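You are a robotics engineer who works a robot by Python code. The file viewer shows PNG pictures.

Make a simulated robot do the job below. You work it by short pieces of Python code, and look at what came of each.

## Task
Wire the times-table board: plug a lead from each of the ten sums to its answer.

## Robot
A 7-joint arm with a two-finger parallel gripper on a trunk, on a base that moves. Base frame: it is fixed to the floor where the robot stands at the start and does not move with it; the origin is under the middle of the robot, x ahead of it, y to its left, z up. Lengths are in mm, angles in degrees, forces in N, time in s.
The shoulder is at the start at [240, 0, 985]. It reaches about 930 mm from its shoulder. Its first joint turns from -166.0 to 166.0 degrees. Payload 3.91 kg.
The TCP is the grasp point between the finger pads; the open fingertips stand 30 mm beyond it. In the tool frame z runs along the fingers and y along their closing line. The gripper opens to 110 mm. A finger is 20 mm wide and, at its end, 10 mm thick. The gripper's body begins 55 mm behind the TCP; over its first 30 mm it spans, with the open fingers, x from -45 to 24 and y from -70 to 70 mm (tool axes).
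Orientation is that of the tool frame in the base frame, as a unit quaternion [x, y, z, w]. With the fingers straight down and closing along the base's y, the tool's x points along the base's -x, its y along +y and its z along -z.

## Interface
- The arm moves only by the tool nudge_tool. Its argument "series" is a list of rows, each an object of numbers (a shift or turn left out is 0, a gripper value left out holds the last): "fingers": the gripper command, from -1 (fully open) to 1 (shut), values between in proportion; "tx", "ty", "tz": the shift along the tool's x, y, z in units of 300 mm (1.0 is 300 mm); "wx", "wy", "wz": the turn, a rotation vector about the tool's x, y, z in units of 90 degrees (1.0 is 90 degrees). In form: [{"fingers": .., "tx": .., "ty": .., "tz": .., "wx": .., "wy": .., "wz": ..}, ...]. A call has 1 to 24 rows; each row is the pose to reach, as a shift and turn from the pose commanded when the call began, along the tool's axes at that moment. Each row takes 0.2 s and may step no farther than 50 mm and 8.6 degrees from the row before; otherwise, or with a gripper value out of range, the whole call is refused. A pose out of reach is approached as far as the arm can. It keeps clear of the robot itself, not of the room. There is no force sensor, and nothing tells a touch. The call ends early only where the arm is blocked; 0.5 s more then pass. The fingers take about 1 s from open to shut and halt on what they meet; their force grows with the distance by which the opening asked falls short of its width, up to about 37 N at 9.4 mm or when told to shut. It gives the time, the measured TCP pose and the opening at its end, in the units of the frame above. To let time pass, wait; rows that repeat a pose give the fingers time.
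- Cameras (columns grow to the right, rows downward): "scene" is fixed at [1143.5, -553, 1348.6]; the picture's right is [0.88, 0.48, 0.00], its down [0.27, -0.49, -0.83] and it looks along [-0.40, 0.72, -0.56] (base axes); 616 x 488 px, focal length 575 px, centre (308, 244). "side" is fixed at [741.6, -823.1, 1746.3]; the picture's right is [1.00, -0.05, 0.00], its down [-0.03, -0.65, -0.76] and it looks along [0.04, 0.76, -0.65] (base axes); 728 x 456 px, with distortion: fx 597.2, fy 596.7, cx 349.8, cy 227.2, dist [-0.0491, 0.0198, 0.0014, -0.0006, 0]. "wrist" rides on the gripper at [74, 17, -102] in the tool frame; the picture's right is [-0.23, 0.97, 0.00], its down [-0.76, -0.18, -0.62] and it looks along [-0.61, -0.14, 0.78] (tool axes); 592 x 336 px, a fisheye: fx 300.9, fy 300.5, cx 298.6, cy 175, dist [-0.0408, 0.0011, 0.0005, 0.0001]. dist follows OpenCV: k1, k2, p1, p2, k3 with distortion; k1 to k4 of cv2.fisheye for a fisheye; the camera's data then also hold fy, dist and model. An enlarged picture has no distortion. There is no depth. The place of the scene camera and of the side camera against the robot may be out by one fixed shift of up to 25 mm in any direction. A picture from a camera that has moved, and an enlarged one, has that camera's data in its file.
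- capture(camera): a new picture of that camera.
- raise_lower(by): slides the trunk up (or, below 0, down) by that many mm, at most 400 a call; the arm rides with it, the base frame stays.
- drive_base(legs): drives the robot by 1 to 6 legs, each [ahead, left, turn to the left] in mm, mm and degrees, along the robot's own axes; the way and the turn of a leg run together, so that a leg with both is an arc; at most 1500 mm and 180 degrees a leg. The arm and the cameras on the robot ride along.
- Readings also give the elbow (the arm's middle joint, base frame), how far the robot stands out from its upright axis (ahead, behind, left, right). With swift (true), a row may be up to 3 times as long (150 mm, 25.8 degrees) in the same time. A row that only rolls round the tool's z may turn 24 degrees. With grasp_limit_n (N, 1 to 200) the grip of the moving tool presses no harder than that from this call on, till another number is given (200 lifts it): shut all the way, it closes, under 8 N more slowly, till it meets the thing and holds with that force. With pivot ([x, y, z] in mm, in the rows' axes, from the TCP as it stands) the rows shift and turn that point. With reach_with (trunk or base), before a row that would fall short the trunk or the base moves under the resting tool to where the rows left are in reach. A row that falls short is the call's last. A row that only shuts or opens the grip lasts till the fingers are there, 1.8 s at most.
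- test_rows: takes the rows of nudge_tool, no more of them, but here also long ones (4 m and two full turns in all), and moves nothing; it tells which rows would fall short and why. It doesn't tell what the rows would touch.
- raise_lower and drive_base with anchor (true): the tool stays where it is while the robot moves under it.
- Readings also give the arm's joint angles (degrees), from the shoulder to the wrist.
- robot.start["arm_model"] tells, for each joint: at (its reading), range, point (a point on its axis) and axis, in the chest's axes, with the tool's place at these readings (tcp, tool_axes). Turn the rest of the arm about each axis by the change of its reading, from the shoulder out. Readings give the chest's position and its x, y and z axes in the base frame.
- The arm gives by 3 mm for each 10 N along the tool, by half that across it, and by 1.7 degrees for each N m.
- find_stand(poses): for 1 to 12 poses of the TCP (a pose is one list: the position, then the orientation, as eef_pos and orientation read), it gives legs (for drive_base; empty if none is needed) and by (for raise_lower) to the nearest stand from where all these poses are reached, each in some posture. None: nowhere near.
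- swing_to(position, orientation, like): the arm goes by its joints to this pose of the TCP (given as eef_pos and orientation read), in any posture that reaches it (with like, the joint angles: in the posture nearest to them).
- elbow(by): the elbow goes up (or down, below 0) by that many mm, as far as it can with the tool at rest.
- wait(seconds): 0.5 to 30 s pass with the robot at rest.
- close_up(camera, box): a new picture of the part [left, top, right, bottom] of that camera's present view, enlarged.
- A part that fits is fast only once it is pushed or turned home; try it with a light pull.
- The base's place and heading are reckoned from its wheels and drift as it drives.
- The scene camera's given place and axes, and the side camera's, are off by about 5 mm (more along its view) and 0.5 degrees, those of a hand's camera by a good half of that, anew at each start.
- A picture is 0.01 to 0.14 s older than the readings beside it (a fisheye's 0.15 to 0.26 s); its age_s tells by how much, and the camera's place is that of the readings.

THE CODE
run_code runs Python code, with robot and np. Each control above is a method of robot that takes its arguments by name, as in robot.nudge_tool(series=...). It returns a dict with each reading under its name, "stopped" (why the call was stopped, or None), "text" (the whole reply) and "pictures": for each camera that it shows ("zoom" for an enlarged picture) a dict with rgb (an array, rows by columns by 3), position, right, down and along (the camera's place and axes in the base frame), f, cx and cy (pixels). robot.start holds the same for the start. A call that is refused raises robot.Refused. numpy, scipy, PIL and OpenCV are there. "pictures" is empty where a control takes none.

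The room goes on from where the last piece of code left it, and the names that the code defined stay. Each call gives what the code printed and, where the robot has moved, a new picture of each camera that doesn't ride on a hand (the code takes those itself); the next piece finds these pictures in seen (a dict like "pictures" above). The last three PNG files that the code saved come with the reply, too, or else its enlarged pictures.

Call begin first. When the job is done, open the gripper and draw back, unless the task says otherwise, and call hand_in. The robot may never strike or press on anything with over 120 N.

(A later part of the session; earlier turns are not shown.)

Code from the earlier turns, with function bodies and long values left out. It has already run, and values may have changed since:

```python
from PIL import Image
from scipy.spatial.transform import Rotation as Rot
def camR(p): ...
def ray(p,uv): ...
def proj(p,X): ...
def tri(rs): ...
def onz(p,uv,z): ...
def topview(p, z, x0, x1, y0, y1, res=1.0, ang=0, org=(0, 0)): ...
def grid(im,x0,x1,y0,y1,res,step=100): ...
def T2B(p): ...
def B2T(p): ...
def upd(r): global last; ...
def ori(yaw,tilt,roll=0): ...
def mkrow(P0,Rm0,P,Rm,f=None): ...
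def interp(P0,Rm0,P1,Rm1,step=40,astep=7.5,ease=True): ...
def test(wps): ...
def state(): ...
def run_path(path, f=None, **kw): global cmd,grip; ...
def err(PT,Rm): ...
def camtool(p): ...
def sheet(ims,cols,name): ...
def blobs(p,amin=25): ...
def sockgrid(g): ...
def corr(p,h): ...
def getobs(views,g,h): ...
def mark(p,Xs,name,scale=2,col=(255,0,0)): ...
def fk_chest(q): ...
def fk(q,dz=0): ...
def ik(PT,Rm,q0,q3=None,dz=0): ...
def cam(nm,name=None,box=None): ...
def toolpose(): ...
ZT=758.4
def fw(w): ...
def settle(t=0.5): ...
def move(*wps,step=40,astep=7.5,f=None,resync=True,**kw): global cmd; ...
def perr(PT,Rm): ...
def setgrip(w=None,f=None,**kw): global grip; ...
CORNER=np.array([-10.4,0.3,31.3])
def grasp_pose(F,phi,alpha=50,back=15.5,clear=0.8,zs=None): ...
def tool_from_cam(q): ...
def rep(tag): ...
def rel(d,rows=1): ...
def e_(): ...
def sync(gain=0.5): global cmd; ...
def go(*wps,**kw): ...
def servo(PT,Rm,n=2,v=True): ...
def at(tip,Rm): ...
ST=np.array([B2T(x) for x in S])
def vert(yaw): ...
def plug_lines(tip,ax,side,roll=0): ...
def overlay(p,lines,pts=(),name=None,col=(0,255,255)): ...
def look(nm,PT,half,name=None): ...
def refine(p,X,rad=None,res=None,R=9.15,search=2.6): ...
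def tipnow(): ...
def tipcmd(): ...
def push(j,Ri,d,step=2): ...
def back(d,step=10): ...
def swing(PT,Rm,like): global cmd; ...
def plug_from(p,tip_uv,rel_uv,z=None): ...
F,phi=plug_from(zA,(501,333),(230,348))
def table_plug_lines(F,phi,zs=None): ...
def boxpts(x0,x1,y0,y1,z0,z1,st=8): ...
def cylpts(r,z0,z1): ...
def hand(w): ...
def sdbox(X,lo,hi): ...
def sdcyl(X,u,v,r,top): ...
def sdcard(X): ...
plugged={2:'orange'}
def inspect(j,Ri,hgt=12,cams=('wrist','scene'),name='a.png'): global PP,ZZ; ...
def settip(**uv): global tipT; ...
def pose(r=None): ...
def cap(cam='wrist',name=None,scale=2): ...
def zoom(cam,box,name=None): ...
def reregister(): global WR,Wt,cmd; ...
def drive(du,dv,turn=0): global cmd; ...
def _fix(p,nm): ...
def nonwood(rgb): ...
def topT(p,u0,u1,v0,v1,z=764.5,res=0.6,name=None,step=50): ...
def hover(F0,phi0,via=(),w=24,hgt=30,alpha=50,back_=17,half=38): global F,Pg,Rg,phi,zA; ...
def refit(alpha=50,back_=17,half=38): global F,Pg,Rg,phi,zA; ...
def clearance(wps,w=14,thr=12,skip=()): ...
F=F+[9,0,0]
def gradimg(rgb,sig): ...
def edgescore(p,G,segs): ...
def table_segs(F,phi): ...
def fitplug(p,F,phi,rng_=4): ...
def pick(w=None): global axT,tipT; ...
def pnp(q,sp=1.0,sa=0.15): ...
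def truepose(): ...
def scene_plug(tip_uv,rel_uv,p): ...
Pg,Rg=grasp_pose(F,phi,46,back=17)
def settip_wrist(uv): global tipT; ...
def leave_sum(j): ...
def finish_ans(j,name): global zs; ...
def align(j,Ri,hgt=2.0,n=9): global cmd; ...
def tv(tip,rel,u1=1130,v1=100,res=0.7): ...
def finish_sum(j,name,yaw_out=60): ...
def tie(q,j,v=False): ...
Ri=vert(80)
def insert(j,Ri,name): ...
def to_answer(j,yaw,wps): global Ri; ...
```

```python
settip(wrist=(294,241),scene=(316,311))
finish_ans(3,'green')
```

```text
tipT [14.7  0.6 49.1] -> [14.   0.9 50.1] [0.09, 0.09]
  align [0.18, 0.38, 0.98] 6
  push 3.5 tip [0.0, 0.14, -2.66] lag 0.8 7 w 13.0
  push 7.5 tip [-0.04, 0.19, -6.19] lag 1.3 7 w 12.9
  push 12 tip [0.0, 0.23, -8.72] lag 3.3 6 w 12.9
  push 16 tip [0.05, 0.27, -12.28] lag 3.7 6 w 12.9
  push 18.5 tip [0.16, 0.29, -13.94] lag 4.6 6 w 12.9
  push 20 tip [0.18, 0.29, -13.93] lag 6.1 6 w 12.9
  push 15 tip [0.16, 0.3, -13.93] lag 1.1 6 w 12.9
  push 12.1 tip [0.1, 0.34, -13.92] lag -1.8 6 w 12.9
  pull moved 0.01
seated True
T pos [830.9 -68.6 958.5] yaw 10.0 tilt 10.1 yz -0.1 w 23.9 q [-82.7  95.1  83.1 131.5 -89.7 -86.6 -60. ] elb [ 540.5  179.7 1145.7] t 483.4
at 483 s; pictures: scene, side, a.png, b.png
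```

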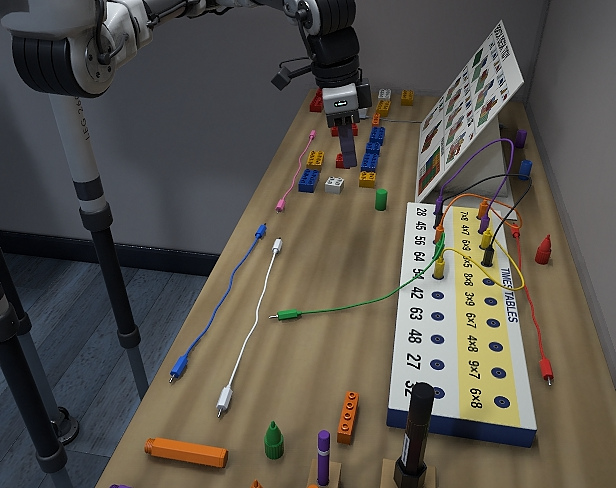

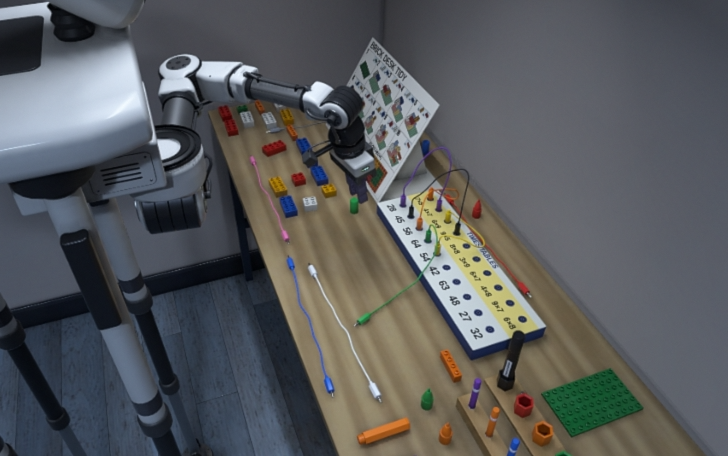

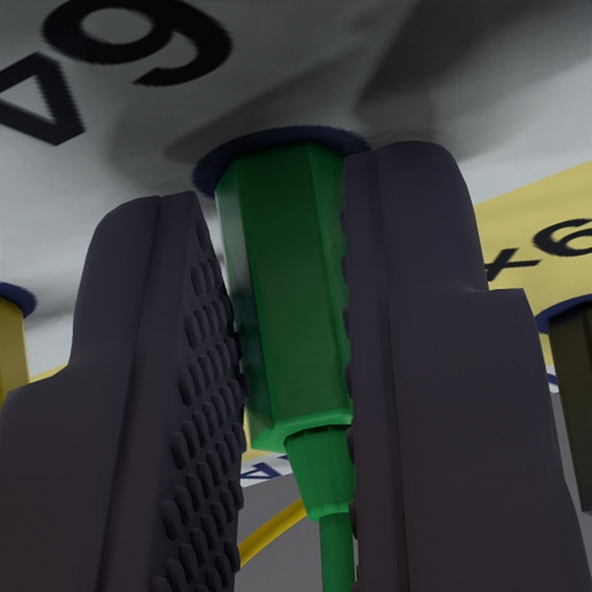

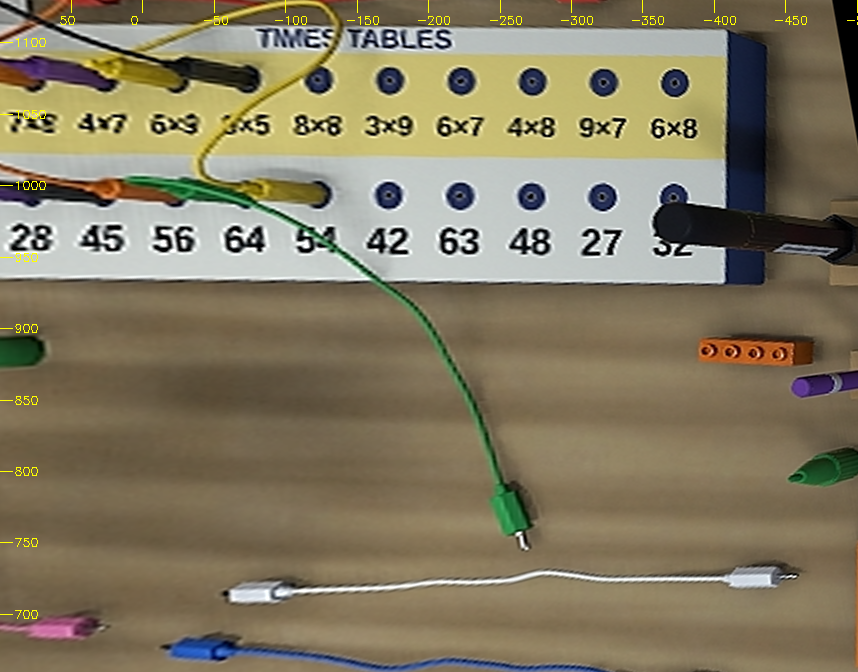

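```python
F0,ph0=tv((525,549),(502,485))
hover(F0,ph0,via=[([800,-220,930],ori(20,-25))],w=28)
```

```text
tv [ 758.9 -262.8] -160.2 47.6
  clearance {('fing', 'table'): (1.3, 0.95)} | reach: every row is in reach
  servo [1.7, -2.9, -1.15] [-0.22, -0.15, 0.22] 0
T pos [ 791.6 -252.2  818. ] yaw 19.5 tilt -49.8 yz 0.3 w 28.0 q [ -49.7   76.6  102.3  101.1 -121.9  -96.   -72.9] elb [ 705.4   69.6 1019.1] t 487.5
  fit F [ 758.5 -265.1] phi -157.3 score 0.90
  edge F [ 758.6 -265.4] phi -156.8
at 488 s; pictures: scene, side, a.png
```

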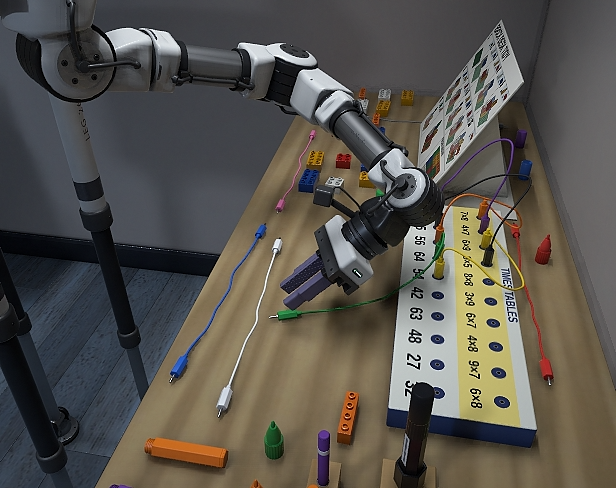

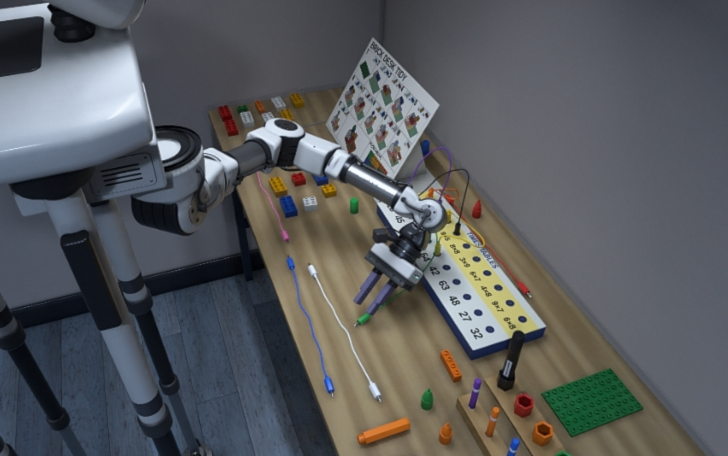

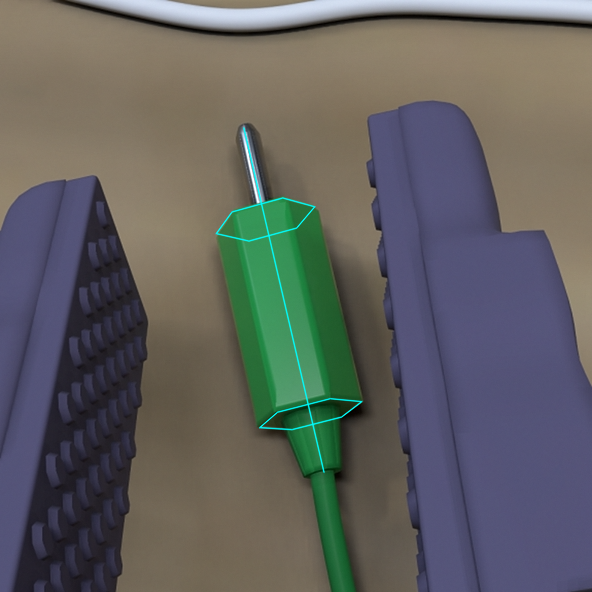

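```python
def pick_and_show(j,wps,show,w=25,yaw=15):
    go((Pg+[0,0,20],Rg),step=8); settle(); sync(0.5)
    pick(w); Image.open('a.png').save('c.png')
    Rm_=vert(yaw)
    wps=[at(F+14*np.array([np.cos(np.radians(phi)),np.sin(np.radians(phi)),0])+[0,0,25],Rg)]+wps+[at(show,Rm_)]
    if clearance(wps,thr=15,skip=('table',)):
        go(wps[0],step=10); go(*wps[1:],step=25,astep=6); settle(); sync(0.8); state(); inspect(j,Rm_)
pick_and_show(6,[at([810,-265,850],ori(22,-20)),at([880,-265,865],ori(18,15))],[945,-260,850])
```

```text
picked w 12.5 pose err [-0.   1.4 -0.4] 0 shift 0.6 tipT [15.1  0.6 51. ] ax [0.643, -0.001, 0.766]
  clearance {} | reach: every row is in reach
T pos [ 924.4 -262.8  897.5] yaw 15.0 tilt 39.8 yz -0.1 w 12.5 q [ -42.5  101.9  105.3  129.5  -50.3  -82.  -110.8] elb [ 739.5   38.8 1175.9] t 499.1
   wrist pred tip [289.4, 238.2] px/mm 8.6
   scene pred tip [306.4, 312.2] px/mm 7.3
  pred tip rel [-44.07, 0.55, 53.89] 12
at 499 s; pictures: scene, side, c.png, a.png, b.png
```

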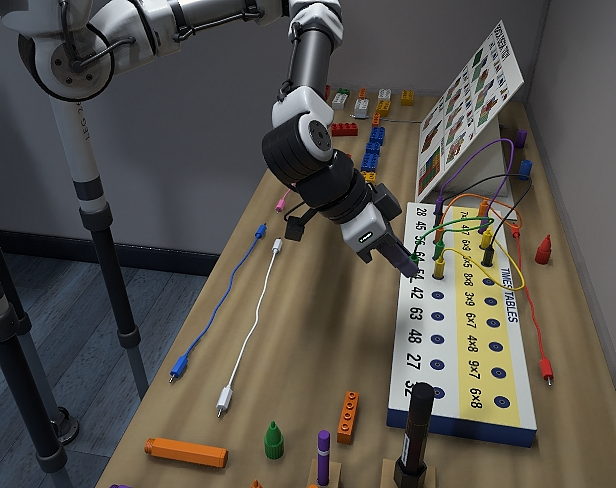

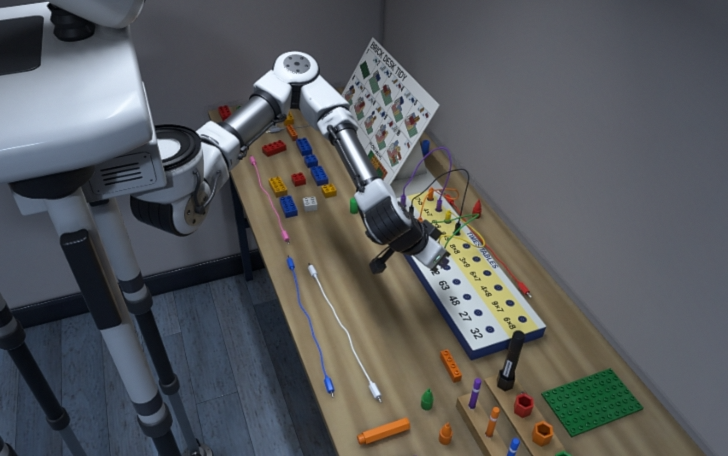

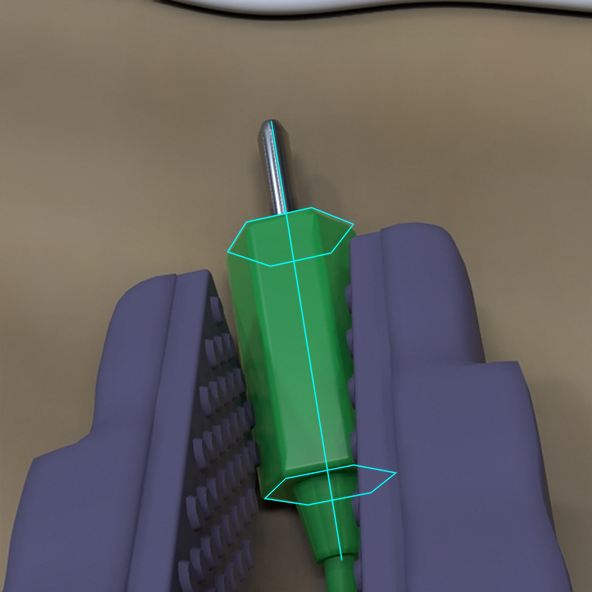

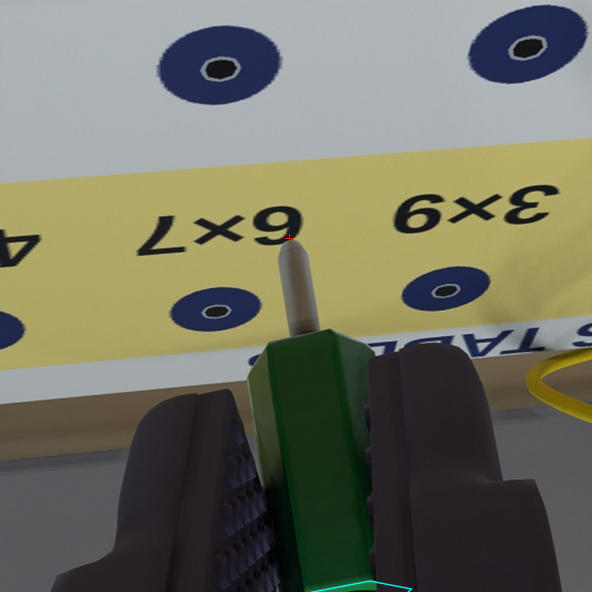

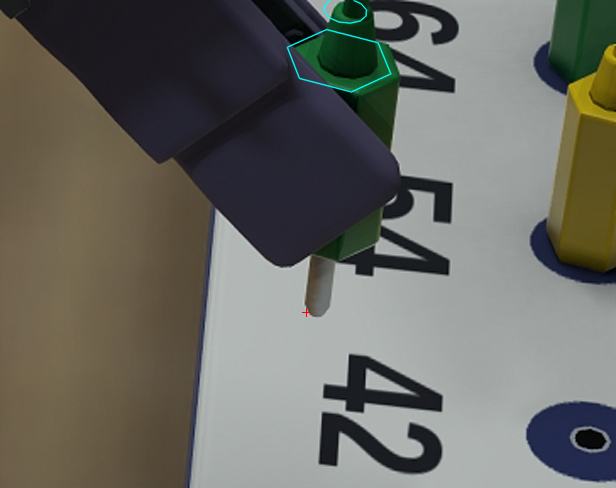

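```python
settip(wrist=(291,240),scene=(316,314))
def to_sum(j,yaw,wps,sweep=55):
    global Ri
    Ri=vert(yaw)
    wps=wps+[at(ST[j]+[0,-sweep,45],Ri)]
    if clearance(wps+[at(ST[j]+[0,-sweep,4],Ri),at(ST[j]+[0,0,4],Ri),at(ST[j]+[0,0,-14],Ri)],thr=25):
        go(*wps,step=25,astep=6); settle(); sync(0.9); go(at(ST[j]+[0,-sweep,12],Ri),step=12); settle(); sync(0.6)
        go(at(ST[j]+[0,-sweep*0.8,5],Ri),at(ST[j]+[0,0,5],Ri),step=8); settle(); sync(0.5); state()
        cam('wrist','b.png'); inspect(j,Ri,cams=('wrist',)); look('side',ST[j]+[-15,20,60],170,'c.png')
to_sum(14,80,[at([970,-260,940],vert(40)),at([1040,-240,960],vert(70)),at([1066,-225,910],vert(80))])
```

```text
tipT [15.1  0.6 51. ] -> [14.4  0.6 52.2] [0.04, 0.04]
  clearance {('fing', 'board'): (5.9, 0.97)} | reach: every row is in reach
T pos [1062.  -187.1  848.3] yaw 80.3 tilt 40.0 yz -0.1 w 12.5 q [ -21.1   97.1  115.    75.7  -74.8  -95.9 -135.6] elb [ 802.4  -75.5 1134.9] t 507.5
   wrist pred tip [291.1, 236.7] px/mm 8.6
  pred tip rel [-0.11, 1.18, 4.31] 3
at 507 s; pictures: scene, side, b.png, a.png, c.png
```

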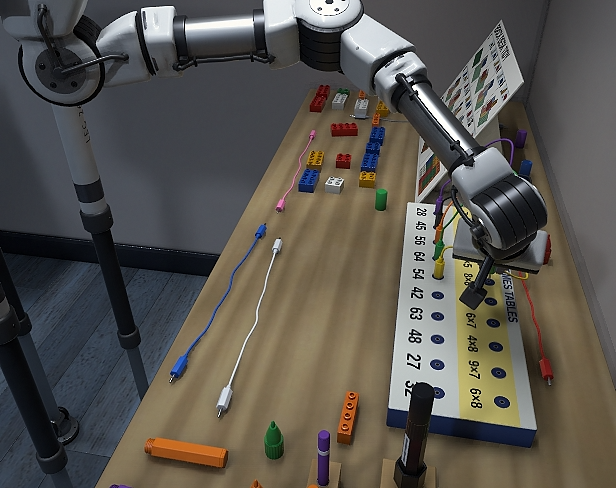

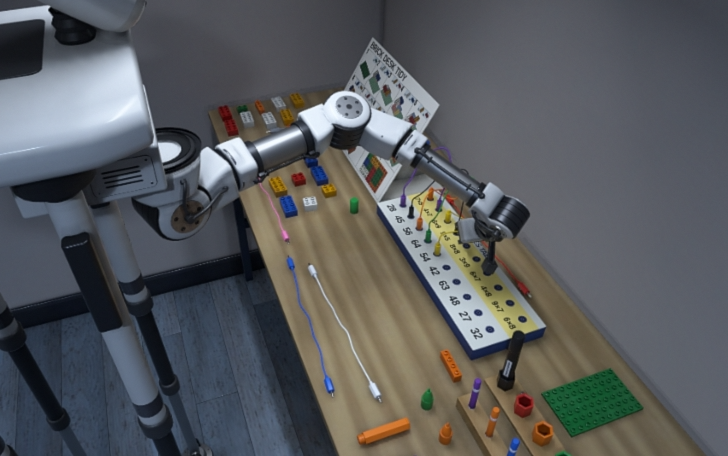

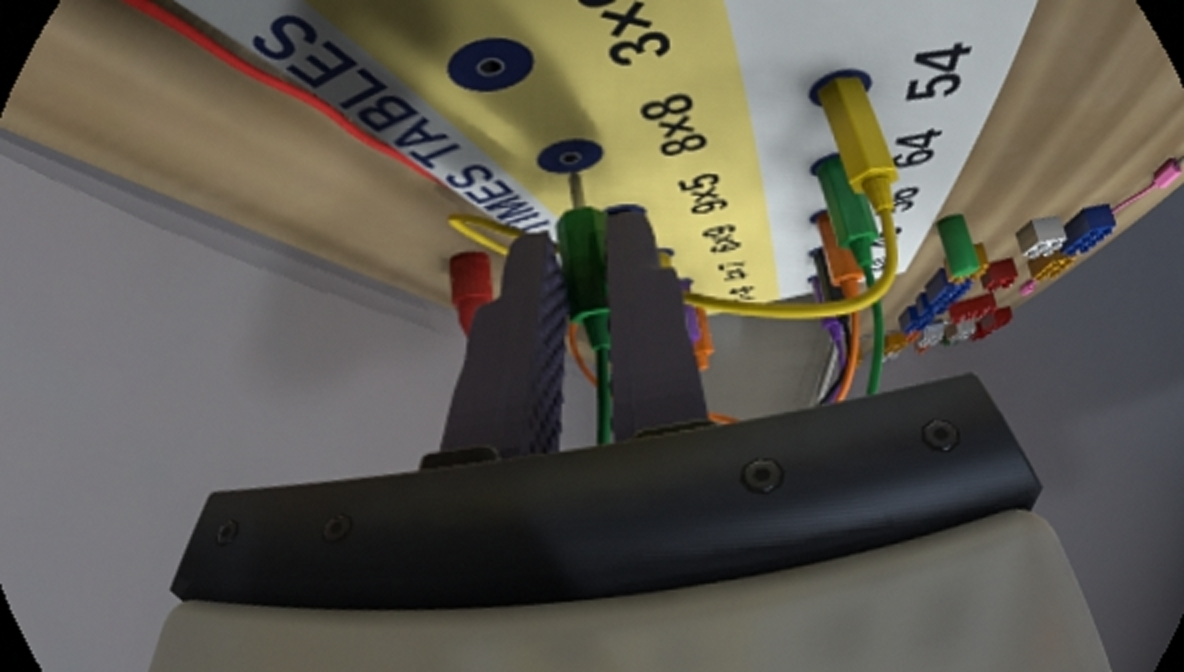

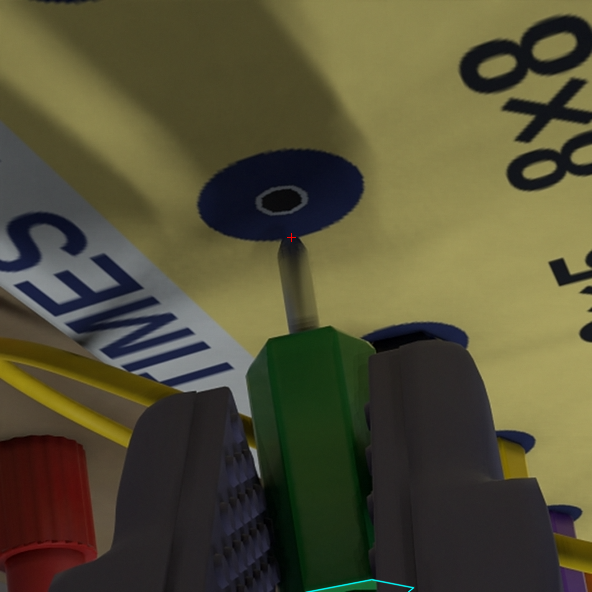

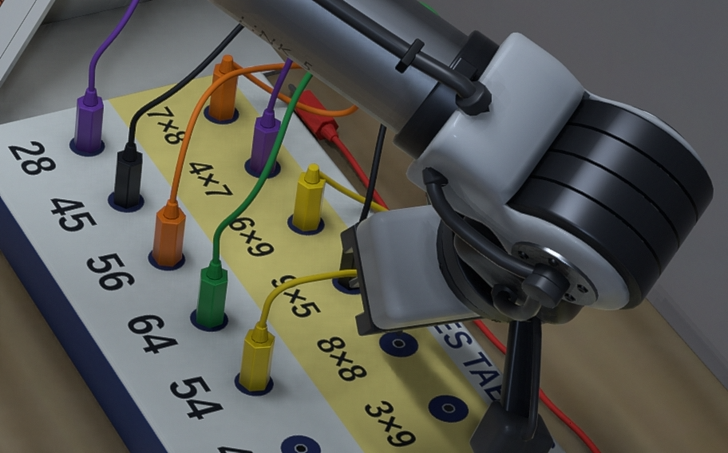

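```python
finish_sum(14,'green')
topT(cam('scene'),1000,1230,-450,120,res=0.6,name='c.png');
```

```text
align [-0.11, 1.06, -0.44] 3
  align [-0.15, 0.95, 0.6] 3
  align [-0.94, -0.28, 0.6] 3
  align [-0.94, -0.26, 0.61] 3
  align [1.12, -0.95, 0.53] 3
  align [0.13, 0.11, 0.42] 3
  push 3.5 tip [-0.38, -0.6, -2.74] lag 0.8 3 w 12.5
  push 7.5 tip [-0.14, 0.27, -7.18] lag 0.3 4 w 12.5
  push 12 tip [-0.19, 0.3, -8.85] lag 3.1 4 w 12.5
  push 16 tip [-0.07, 0.3, -13.36] lag 2.6 4 w 12.5
  push 18.5 tip [-0.04, 0.39, -14.13] lag 4.4 5 w 12.5
  push 20 tip [-0.04, 0.4, -14.13] lag 5.9 5 w 12.5
  push 15 tip [-0.08, 0.29, -14.13] lag 0.9 4 w 12.5
  push 12.3 tip [-0.08, 0.36, -14.17] lag -1.9 5 w 12.5
  pull moved -0.05
seated True
  clearance {} | reach: every row is in reach
T pos [ 858.8 -258.3 1000.3] yaw 14.8 tilt 4.9 yz -0.1 w 23.6 q [ -50.   101.1   79.5  121.7 -100.2  -92.6  -88.3] elb [ 710.6   72.8 1177.5] t 531.0
at 531 s; pictures: scene, side, a.png, b.png, c.png
```

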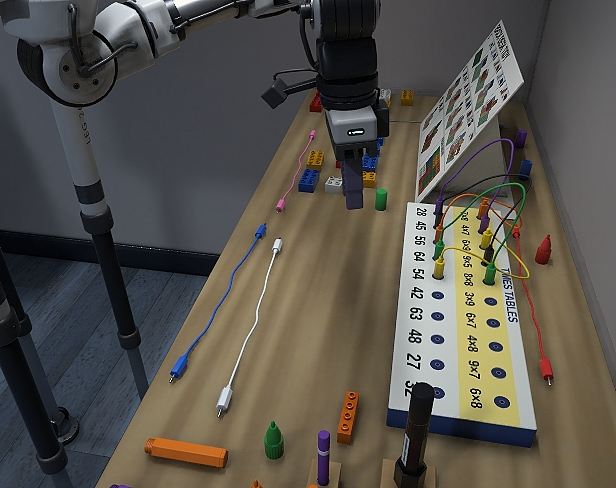

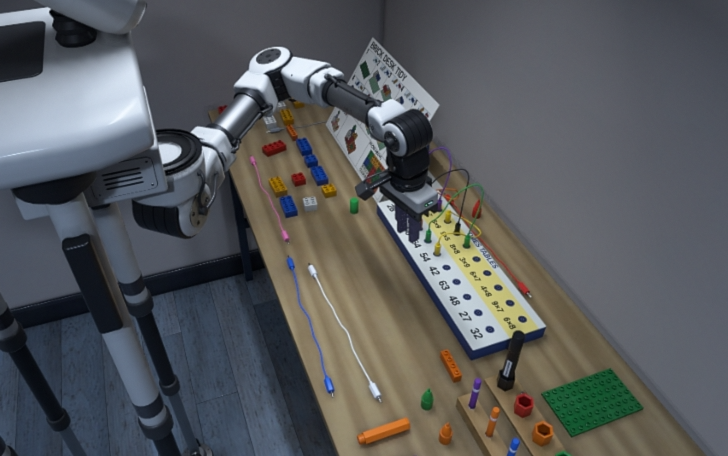

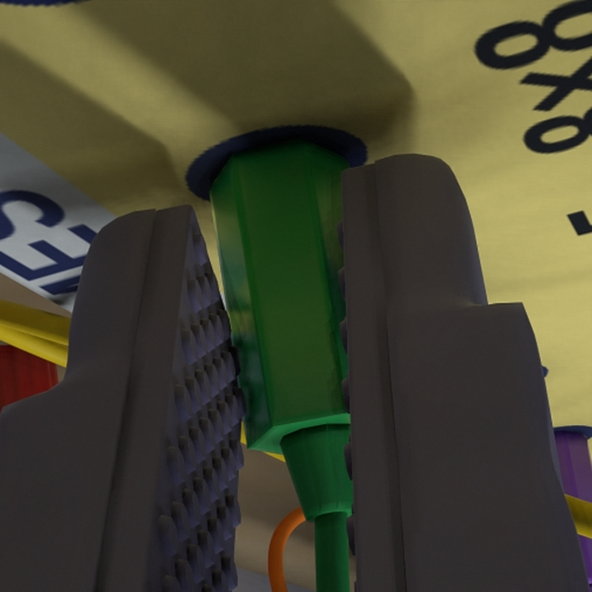

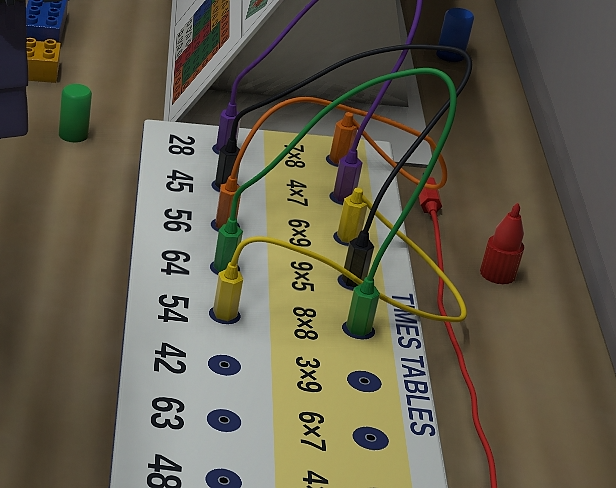

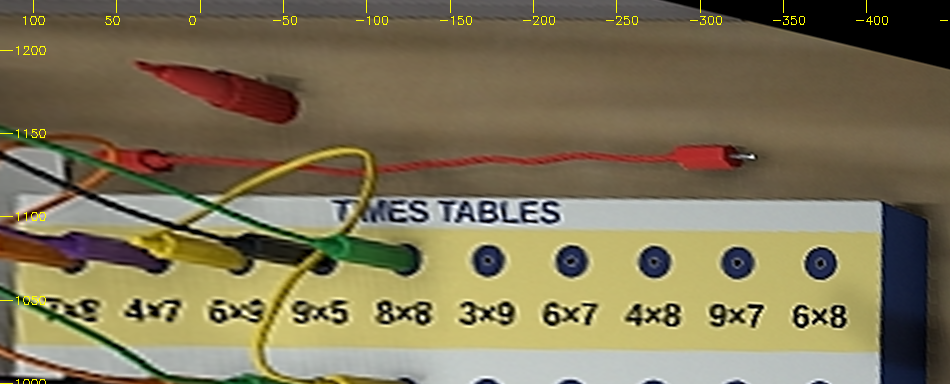

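```python
go(([880,-200,980],ori(0,0))); drive(0,-130); reregister(); state()
def flat_grasp(F,phi,alpha=15):
    d=np.array([np.cos(np.radians(phi)),np.sin(np.radians(phi)),0]); Rm=ori(phi+180,-alpha)
    C=np.array([F[0],F[1],ZT+1.5])-(20 if alpha<25 else 17)*d
    return C-B2T(Rm@CORNER),Rm
F=np.array([1136,-320,ZT+6.1]); phi=-90
Pg,Rg=flat_grasp(F,phi)
wps=[([1020,-330,960],ori(60,0)),(Pg+[-20,0,110],Rg),(Pg+[0,0,55],Rg)]
if clearance(wps+[(Pg,Rg)],w=24,thr=25):
    go(*wps,step=30,f=fw(26)); servo(Pg+[0,0,55],Rg,n=1); settle(); sync(0.5); state()
    zA=look('wrist',F+[0,12,0],45); F,phi=fitplug(zA,F,phi); L=table_plug_lines(F,phi); overlay(zA,[L[0],L[1],L[5]],name='a.png')
```

```text
[293.2, -221.4, 17.2] [ 211.5 -300.4    0. ]
  reregistered 0 shift [ 1.   0.2 -1. ] yaw 0.02
T pos [ 880.  -334.2  978.8] yaw 0.3 tilt 0.2 yz -0.1 w 23.6 q [-56.2  96.5  81.4 117.3 -99.6 -94.4 -63. ] elb [ 684.8  -33.7 1149.7] t 534.3
  clearance {('body', 'wall'): (18.7, 0.96), ('fing', 'board'): (7.3, 0.96), ('wrist', 'wall'): (23.7, 0.96), ('fing', 'table'): (1.9, 0.96)} | reach: every row is in reach
  servo [0.93, 1.86, -0.29] [0.4, -0.09, 0.23] 7
T pos [1137.5 -301.   848.5] yaw 90.0 tilt -15.1 yz -0.1 w 26.0 q [ -29.    82.6   86.    46.9  -96.4  -83.  -107.3] elb [ 782.5 -167.8 1066.1] t 539.3
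  fit F [1136.2 -319.2] phi -89.3 score 0.82
  edge F [1136.3 -319.2] phi -89.8
at 539 s; pictures: scene, side, a.png
```

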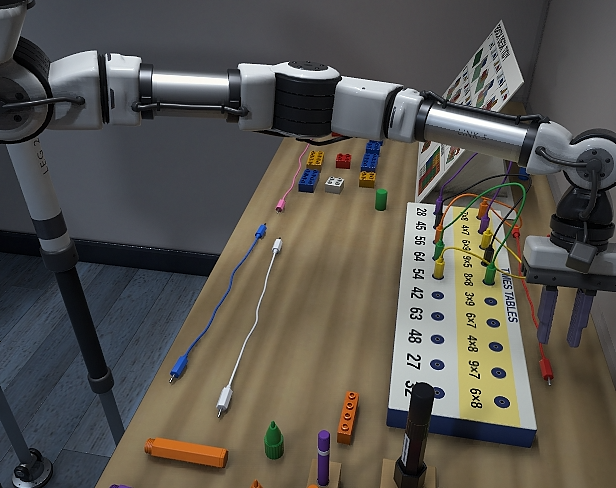

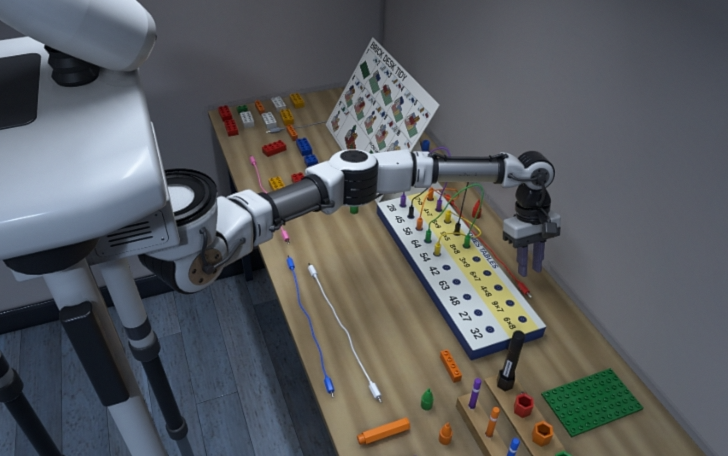

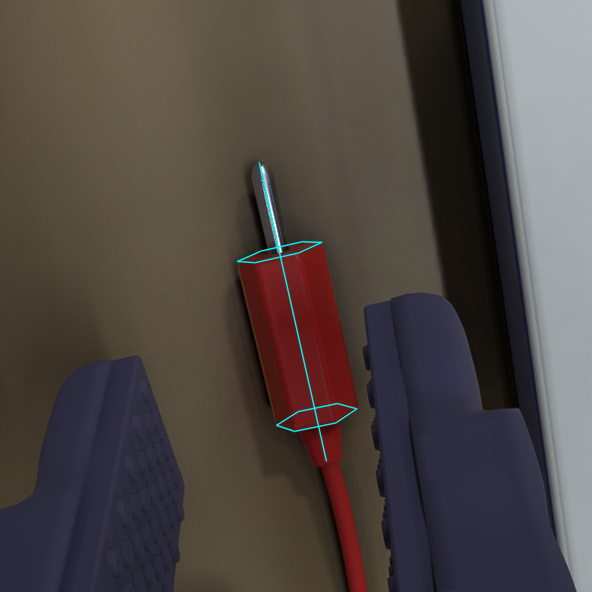

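```python
Pg,Rg=flat_grasp(F,phi)
setgrip(22); go((Pg+[0,0,10],Rg),step=12); go((Pg,Rg),step=4); settle(); print(setgrip(f=1))
def lean(Rm,a): return Rot.from_rotvec(T2B([0,-a,0]),degrees=True).as_matrix()@Rm
wps=[(Pg+[0,-15,40],Rg),([1135,-350,930],lean(Rg,10)),([1135,-350,1060],lean(Rg,25))]
if clearance(wps+[([1130,-350,1185],lean(Rg,45))],thr=25,skip=('table',)):
    go(*wps,step=15); settle(); state(); look('scene',[1130,-200,850],250,'a.png')
```

```text
12.9
  clearance {('fing', 'board'): (13.1, 0.0), ('body', 'wall'): (18.5, 0.07), ('wrist', 'wall'): (23.7, 0.07)} | reach: every row is in reach
T pos [1135.4 -349.3 1059.4] yaw 90.2 tilt -16.9 yz -24.6 w 12.9 q [ -39.4   95.2   77.5   75.7  -89.7  -74.6 -124.5] elb [ 750.4 -110.4 1156.3] t 549.8
at 550 s; pictures: scene, side, a.png
```

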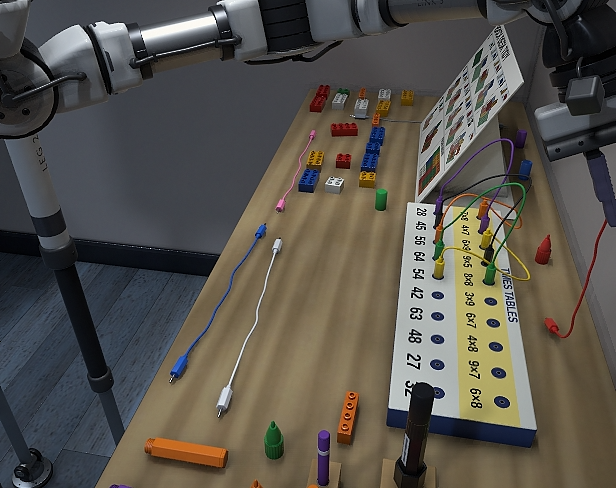

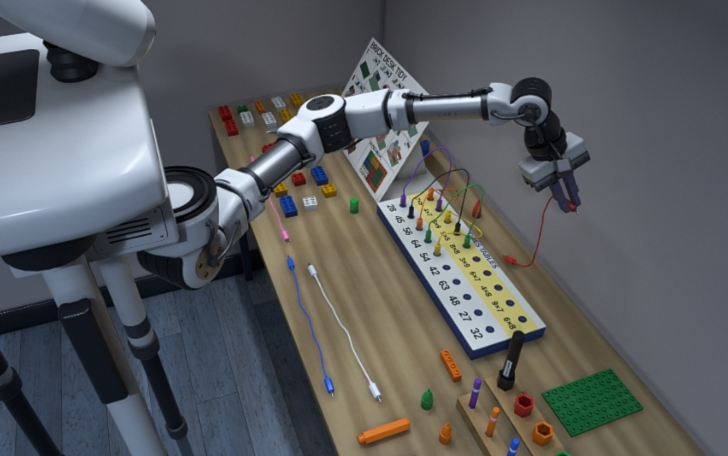

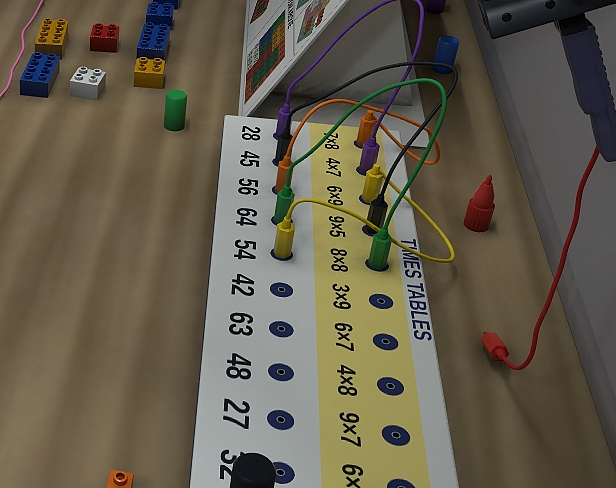

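```python
Rc=Rg
wps=[([1125,-350,1185],lean(Rc,45))]
go(*wps,step=12); settle(1.5)
wps=[([980,-350,1190],lean(Rc,35)),([830,-330,1170],lean(Rc,20)),([825,-90,1150],lean(Rc,15))]
if clearance(wps,thr=25):
    go(*wps,step=15); settle(2); state(); look('scene',[830,-50,900],250,'a.png'); look('side',[830,-50,900],300,'b.png')
```

```text
clearance {} | reach: every row is in reach
T pos [ 827.3  -88.1 1151. ] yaw 90.0 tilt -15.6 yz -14.6 w 12.9 q [ -92.3   94.7   58.3  108.4 -114.6  -98.8 -113. ] elb [ 475.7   52.2 1162.3] t 565.9
at 568 s; pictures: scene, side, a.png, b.png
```

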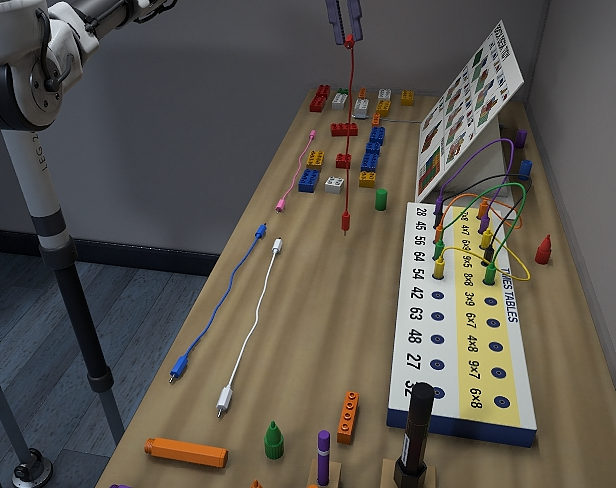

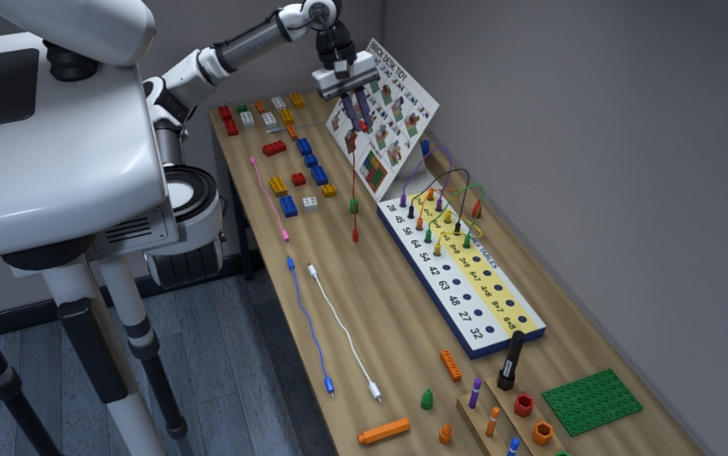

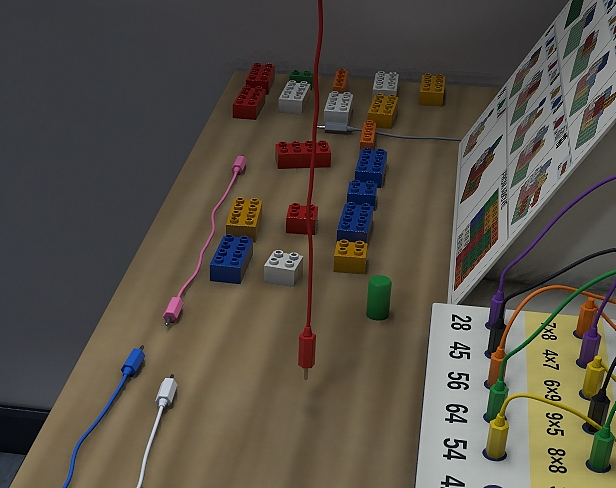

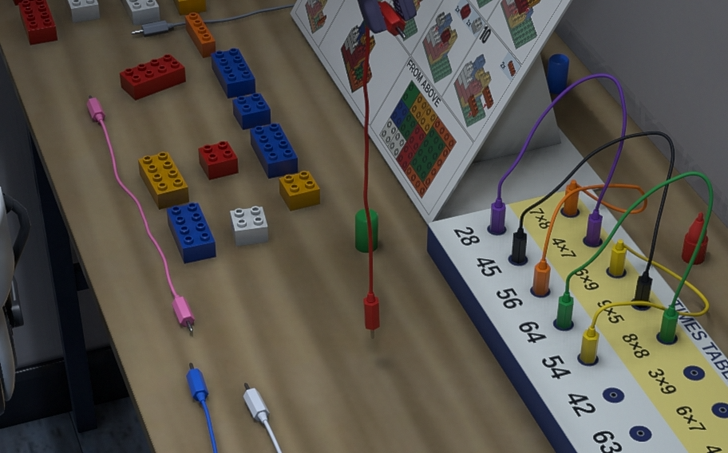

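```python
def lay(u,v_tip,Rc,z_touch,vend=None):
    # the hanging pin touches down at (u,v_tip); the held plug is taken down on an arc
    Pe,Re=flat_grasp([u,(v_tip-392) if vend is None else vend,0],-90)
    Rad=z_touch-ZT
    wps=[([u,v_tip-35,z_touch+15],lean(Rc,10)),([u,v_tip-45,z_touch-5],lean(Rc,8))]
    for a in (20,35,50,65,78):
        r=Rad-12*np.sin(np.radians(2*a))
        wps.append(([u,v_tip-20*np.cos(np.radians(a))-r*np.sin(np.radians(a))*(v_tip-Pe[1])/Rad,max(ZT+r*np.cos(np.radians(a))+30*a/90,Pe[2]+25)],Re))
    wps+=[(Pe+[0,0,12],Re)]
    if not clearance(wps+[(Pe,Re)],thr=20): return
    go(*wps,step=14); settle(); sync(0.8); go((Pe+[0,0,1.5],Re),step=4); settle(); setgrip(26); go((Pe+[0,0,60],Re),step=15)
    go(([u,Pe[1]+80,960],ori(30,0))); settle(); state(); topT(cam('scene'),620,1000,-520,120,res=0.7,name='a.png')
lay(825,25,Rc,1132)
```

```text
clearance {('fing', 'table'): (1.9, 0.98)} | reach: every row is in reach
T pos [ 827.8 -268.4  960.3] yaw 29.7 tilt -0.1 yz 0.2 w 25.7 q [-71.1 100.8  87.9 128.1 -99.8 -85.  -87.2] elb [ 603.6   14.9 1194.9] t 587.0
at 587 s; pictures: scene, side, a.png
```

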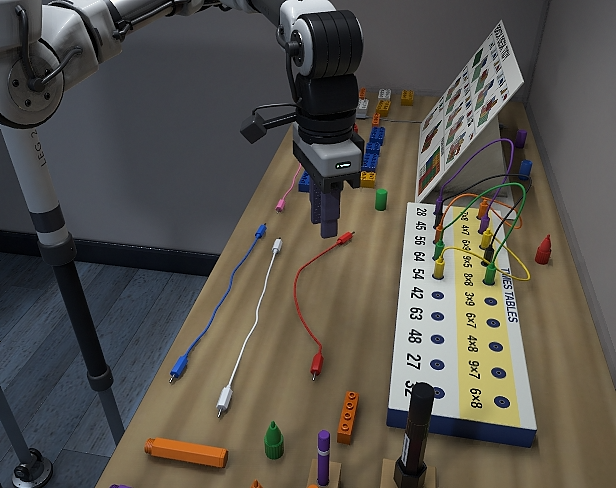

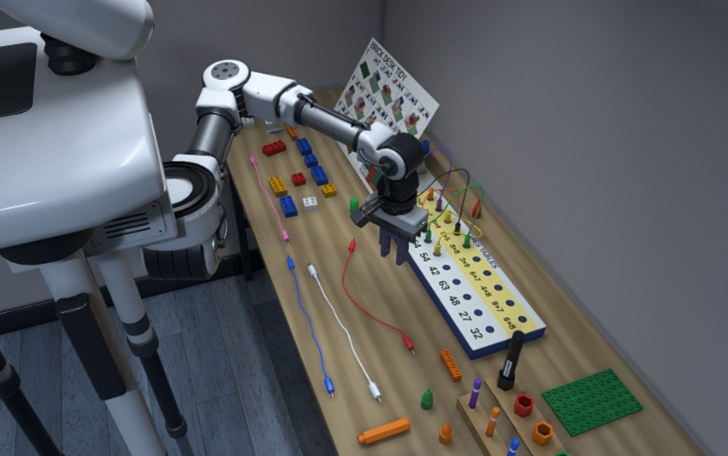

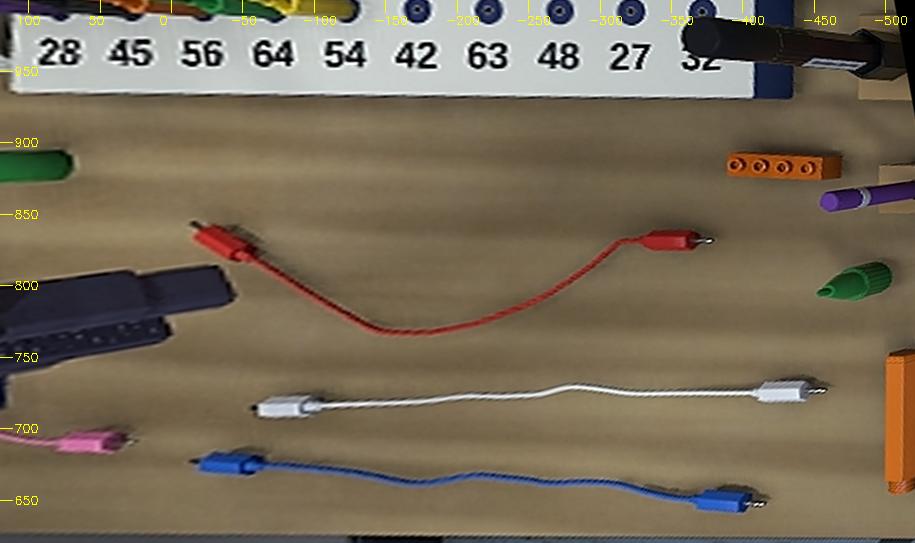

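```python
F0,ph0=tv((713,240),(640,240),u1=1000,v1=120)
hover(F0,ph0,via=[([825,-300,930],ori(65,-25))],w=28)
```

```text
tv [ 832.  -365.1] -90.0 51.1
  clearance {('fing', 'table'): (1.3, 0.95)} | reach: every row is in reach
  servo [-0.5, -1.49, 0.49] [-0.11, 0.19, -0.25] 4
T pos [ 833.8 -329.3  817.2] yaw 90.0 tilt -50.2 yz 0.2 w 27.9 q [ -83.1   70.2  106.   116.5 -110.4  -58.6 -113. ] elb [533.2  21.9 991.9] t 591.9
  fit F [ 832.2 -365.1] phi -90.0 score 0.92
  edge F [ 832.2 -365.1] phi -90.0
at 592 s; pictures: scene, side, a.png
```

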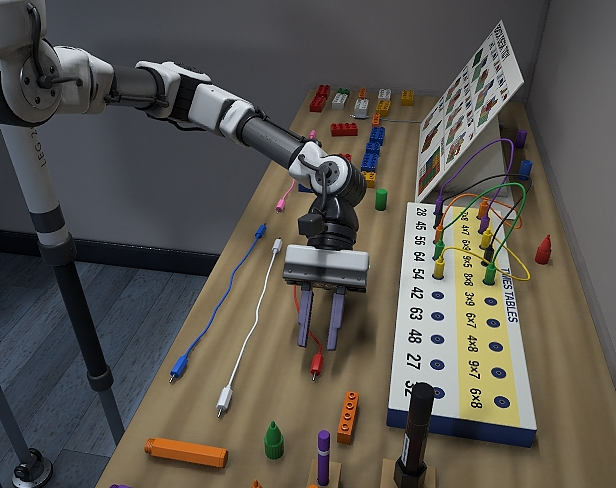

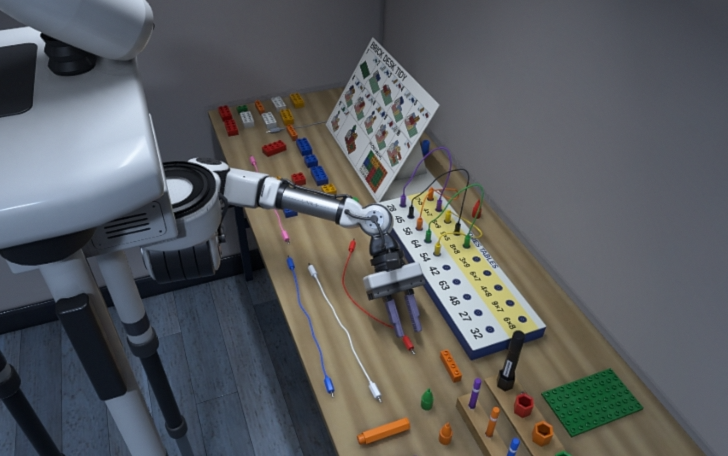

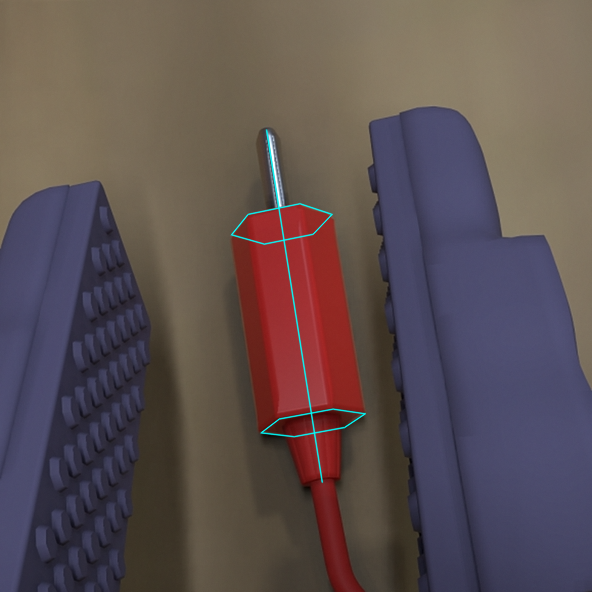

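```python
go((Pg+[0,0,20],Rg),step=8); settle(); sync(0.5)
pick(25); Image.open('a.png').save('c.png')
to_answer(8,20,[at([830,-360,850],ori(75,-20)),at([855,-345,880],ori(50,15)),at([910,-350,865],vert(25))])
```

```text
picked w 12.7 pose err [ 0.6  1.2 -0.4] 4 shift 0.2 tipT [15.3  0.6 51.2] ax [0.643, -0.001, 0.766]
  clearance {('fing', 'board'): (5.3, 0.97)} | reach: every row is in reach
T pos [ 971.3 -359.   855.6] yaw 19.5 tilt 40.1 yz -0.3 w 12.7 q [ -41.5  101.2  114.9  120.5  -45.6  -74.  -113.5] elb [ 740.5  -97.9 1177.9] t 606.2
   wrist pred tip [289.8, 236.3] px/mm 8.6
   scene pred tip [306.0, 303.8] px/mm 7.2
  pred tip rel [0.34, 0.02, 12.5] 9
at 606 s; pictures: scene, side, c.png, a.png, b.png
```

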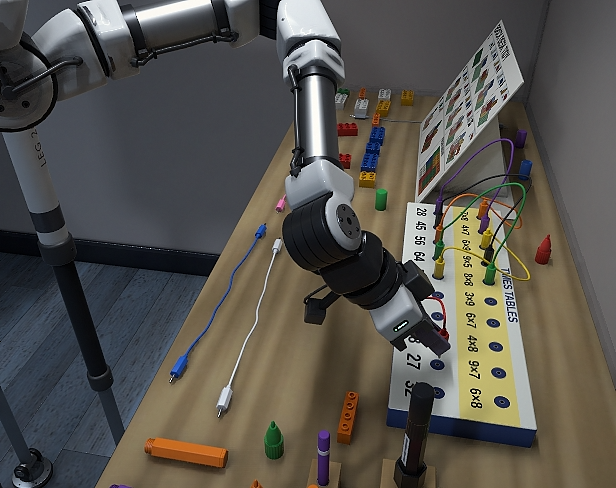

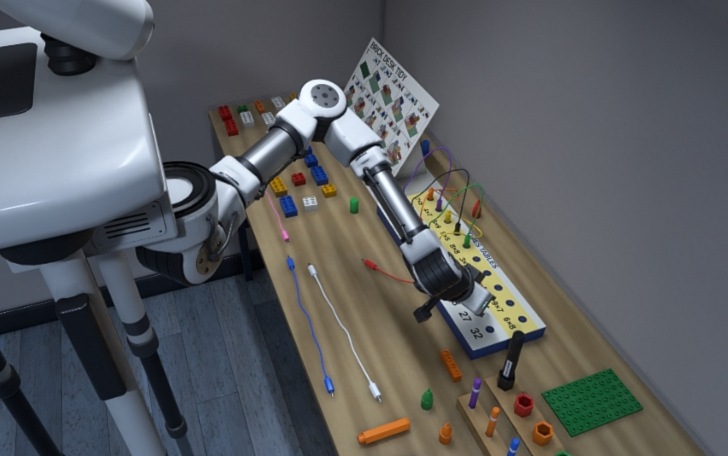

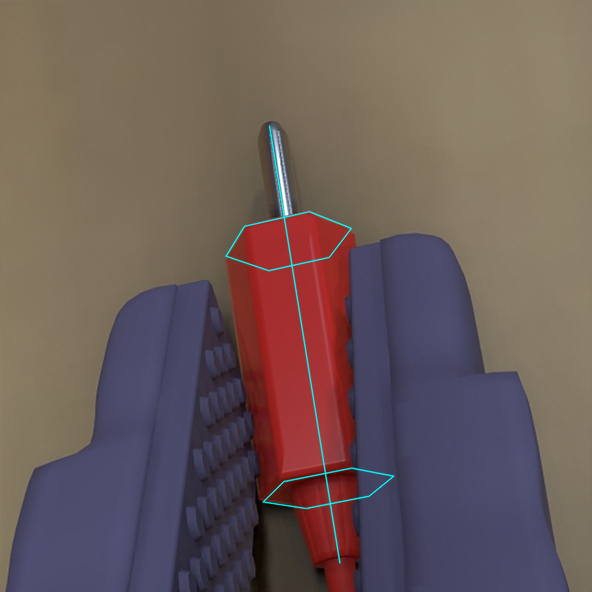

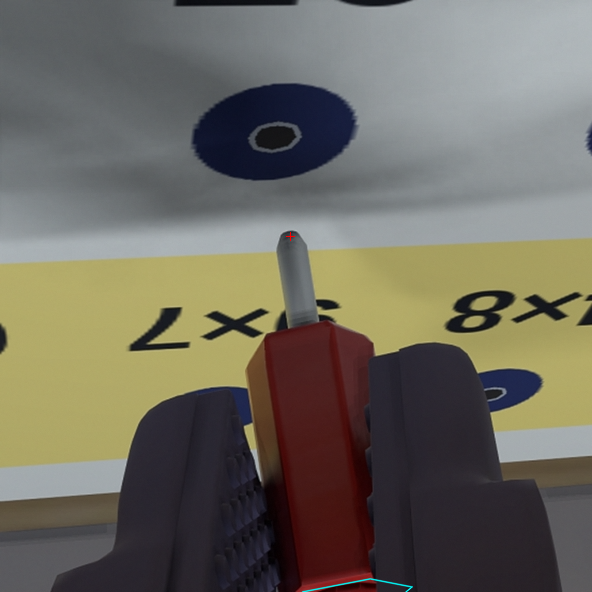

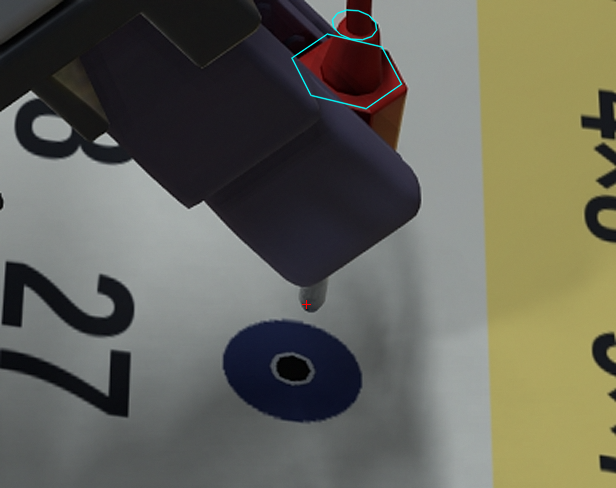

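```python
settip(wrist=(290,233),scene=(311,308))
finish_ans(8,'red')
```

```text
tipT [15.3  0.6 51.2] -> [15.2  0.6 52.3] [0.02, 0.02]
  align [0.01, -0.15, -0.75] 10
  push 3.5 tip [0.36, 0.11, -3.95] lag -0.5 9 w 12.7
  push 7.5 tip [0.38, 0.14, -7.65] lag -0.1 9 w 12.7
  push 12 tip [0.36, 0.12, -9.81] lag 2.2 8 w 12.7
  push 16 tip [0.41, 0.19, -13.73] lag 2.3 6 w 12.7
  push 18.5 tip [0.44, 0.18, -14.07] lag 4.4 8 w 12.7
  push 20 tip [0.46, 0.17, -14.08] lag 5.9 7 w 12.7
  push 15 tip [0.41, 0.2, -14.06] lag 0.9 7 w 12.7
  push 12.3 tip [0.41, 0.16, -14.05] lag -1.7 7 w 12.7
  pull moved 0.03
seated True
T pos [ 832.  -339.4  958.8] yaw 10.1 tilt 9.9 yz -0.2 w 24.0 q [-61.7 104.8  89.6 133.7 -91.2 -78.6 -83.6] elb [ 652.9  -19.5 1216.1] t 624.1
at 624 s; pictures: scene, side, a.png, b.png
```

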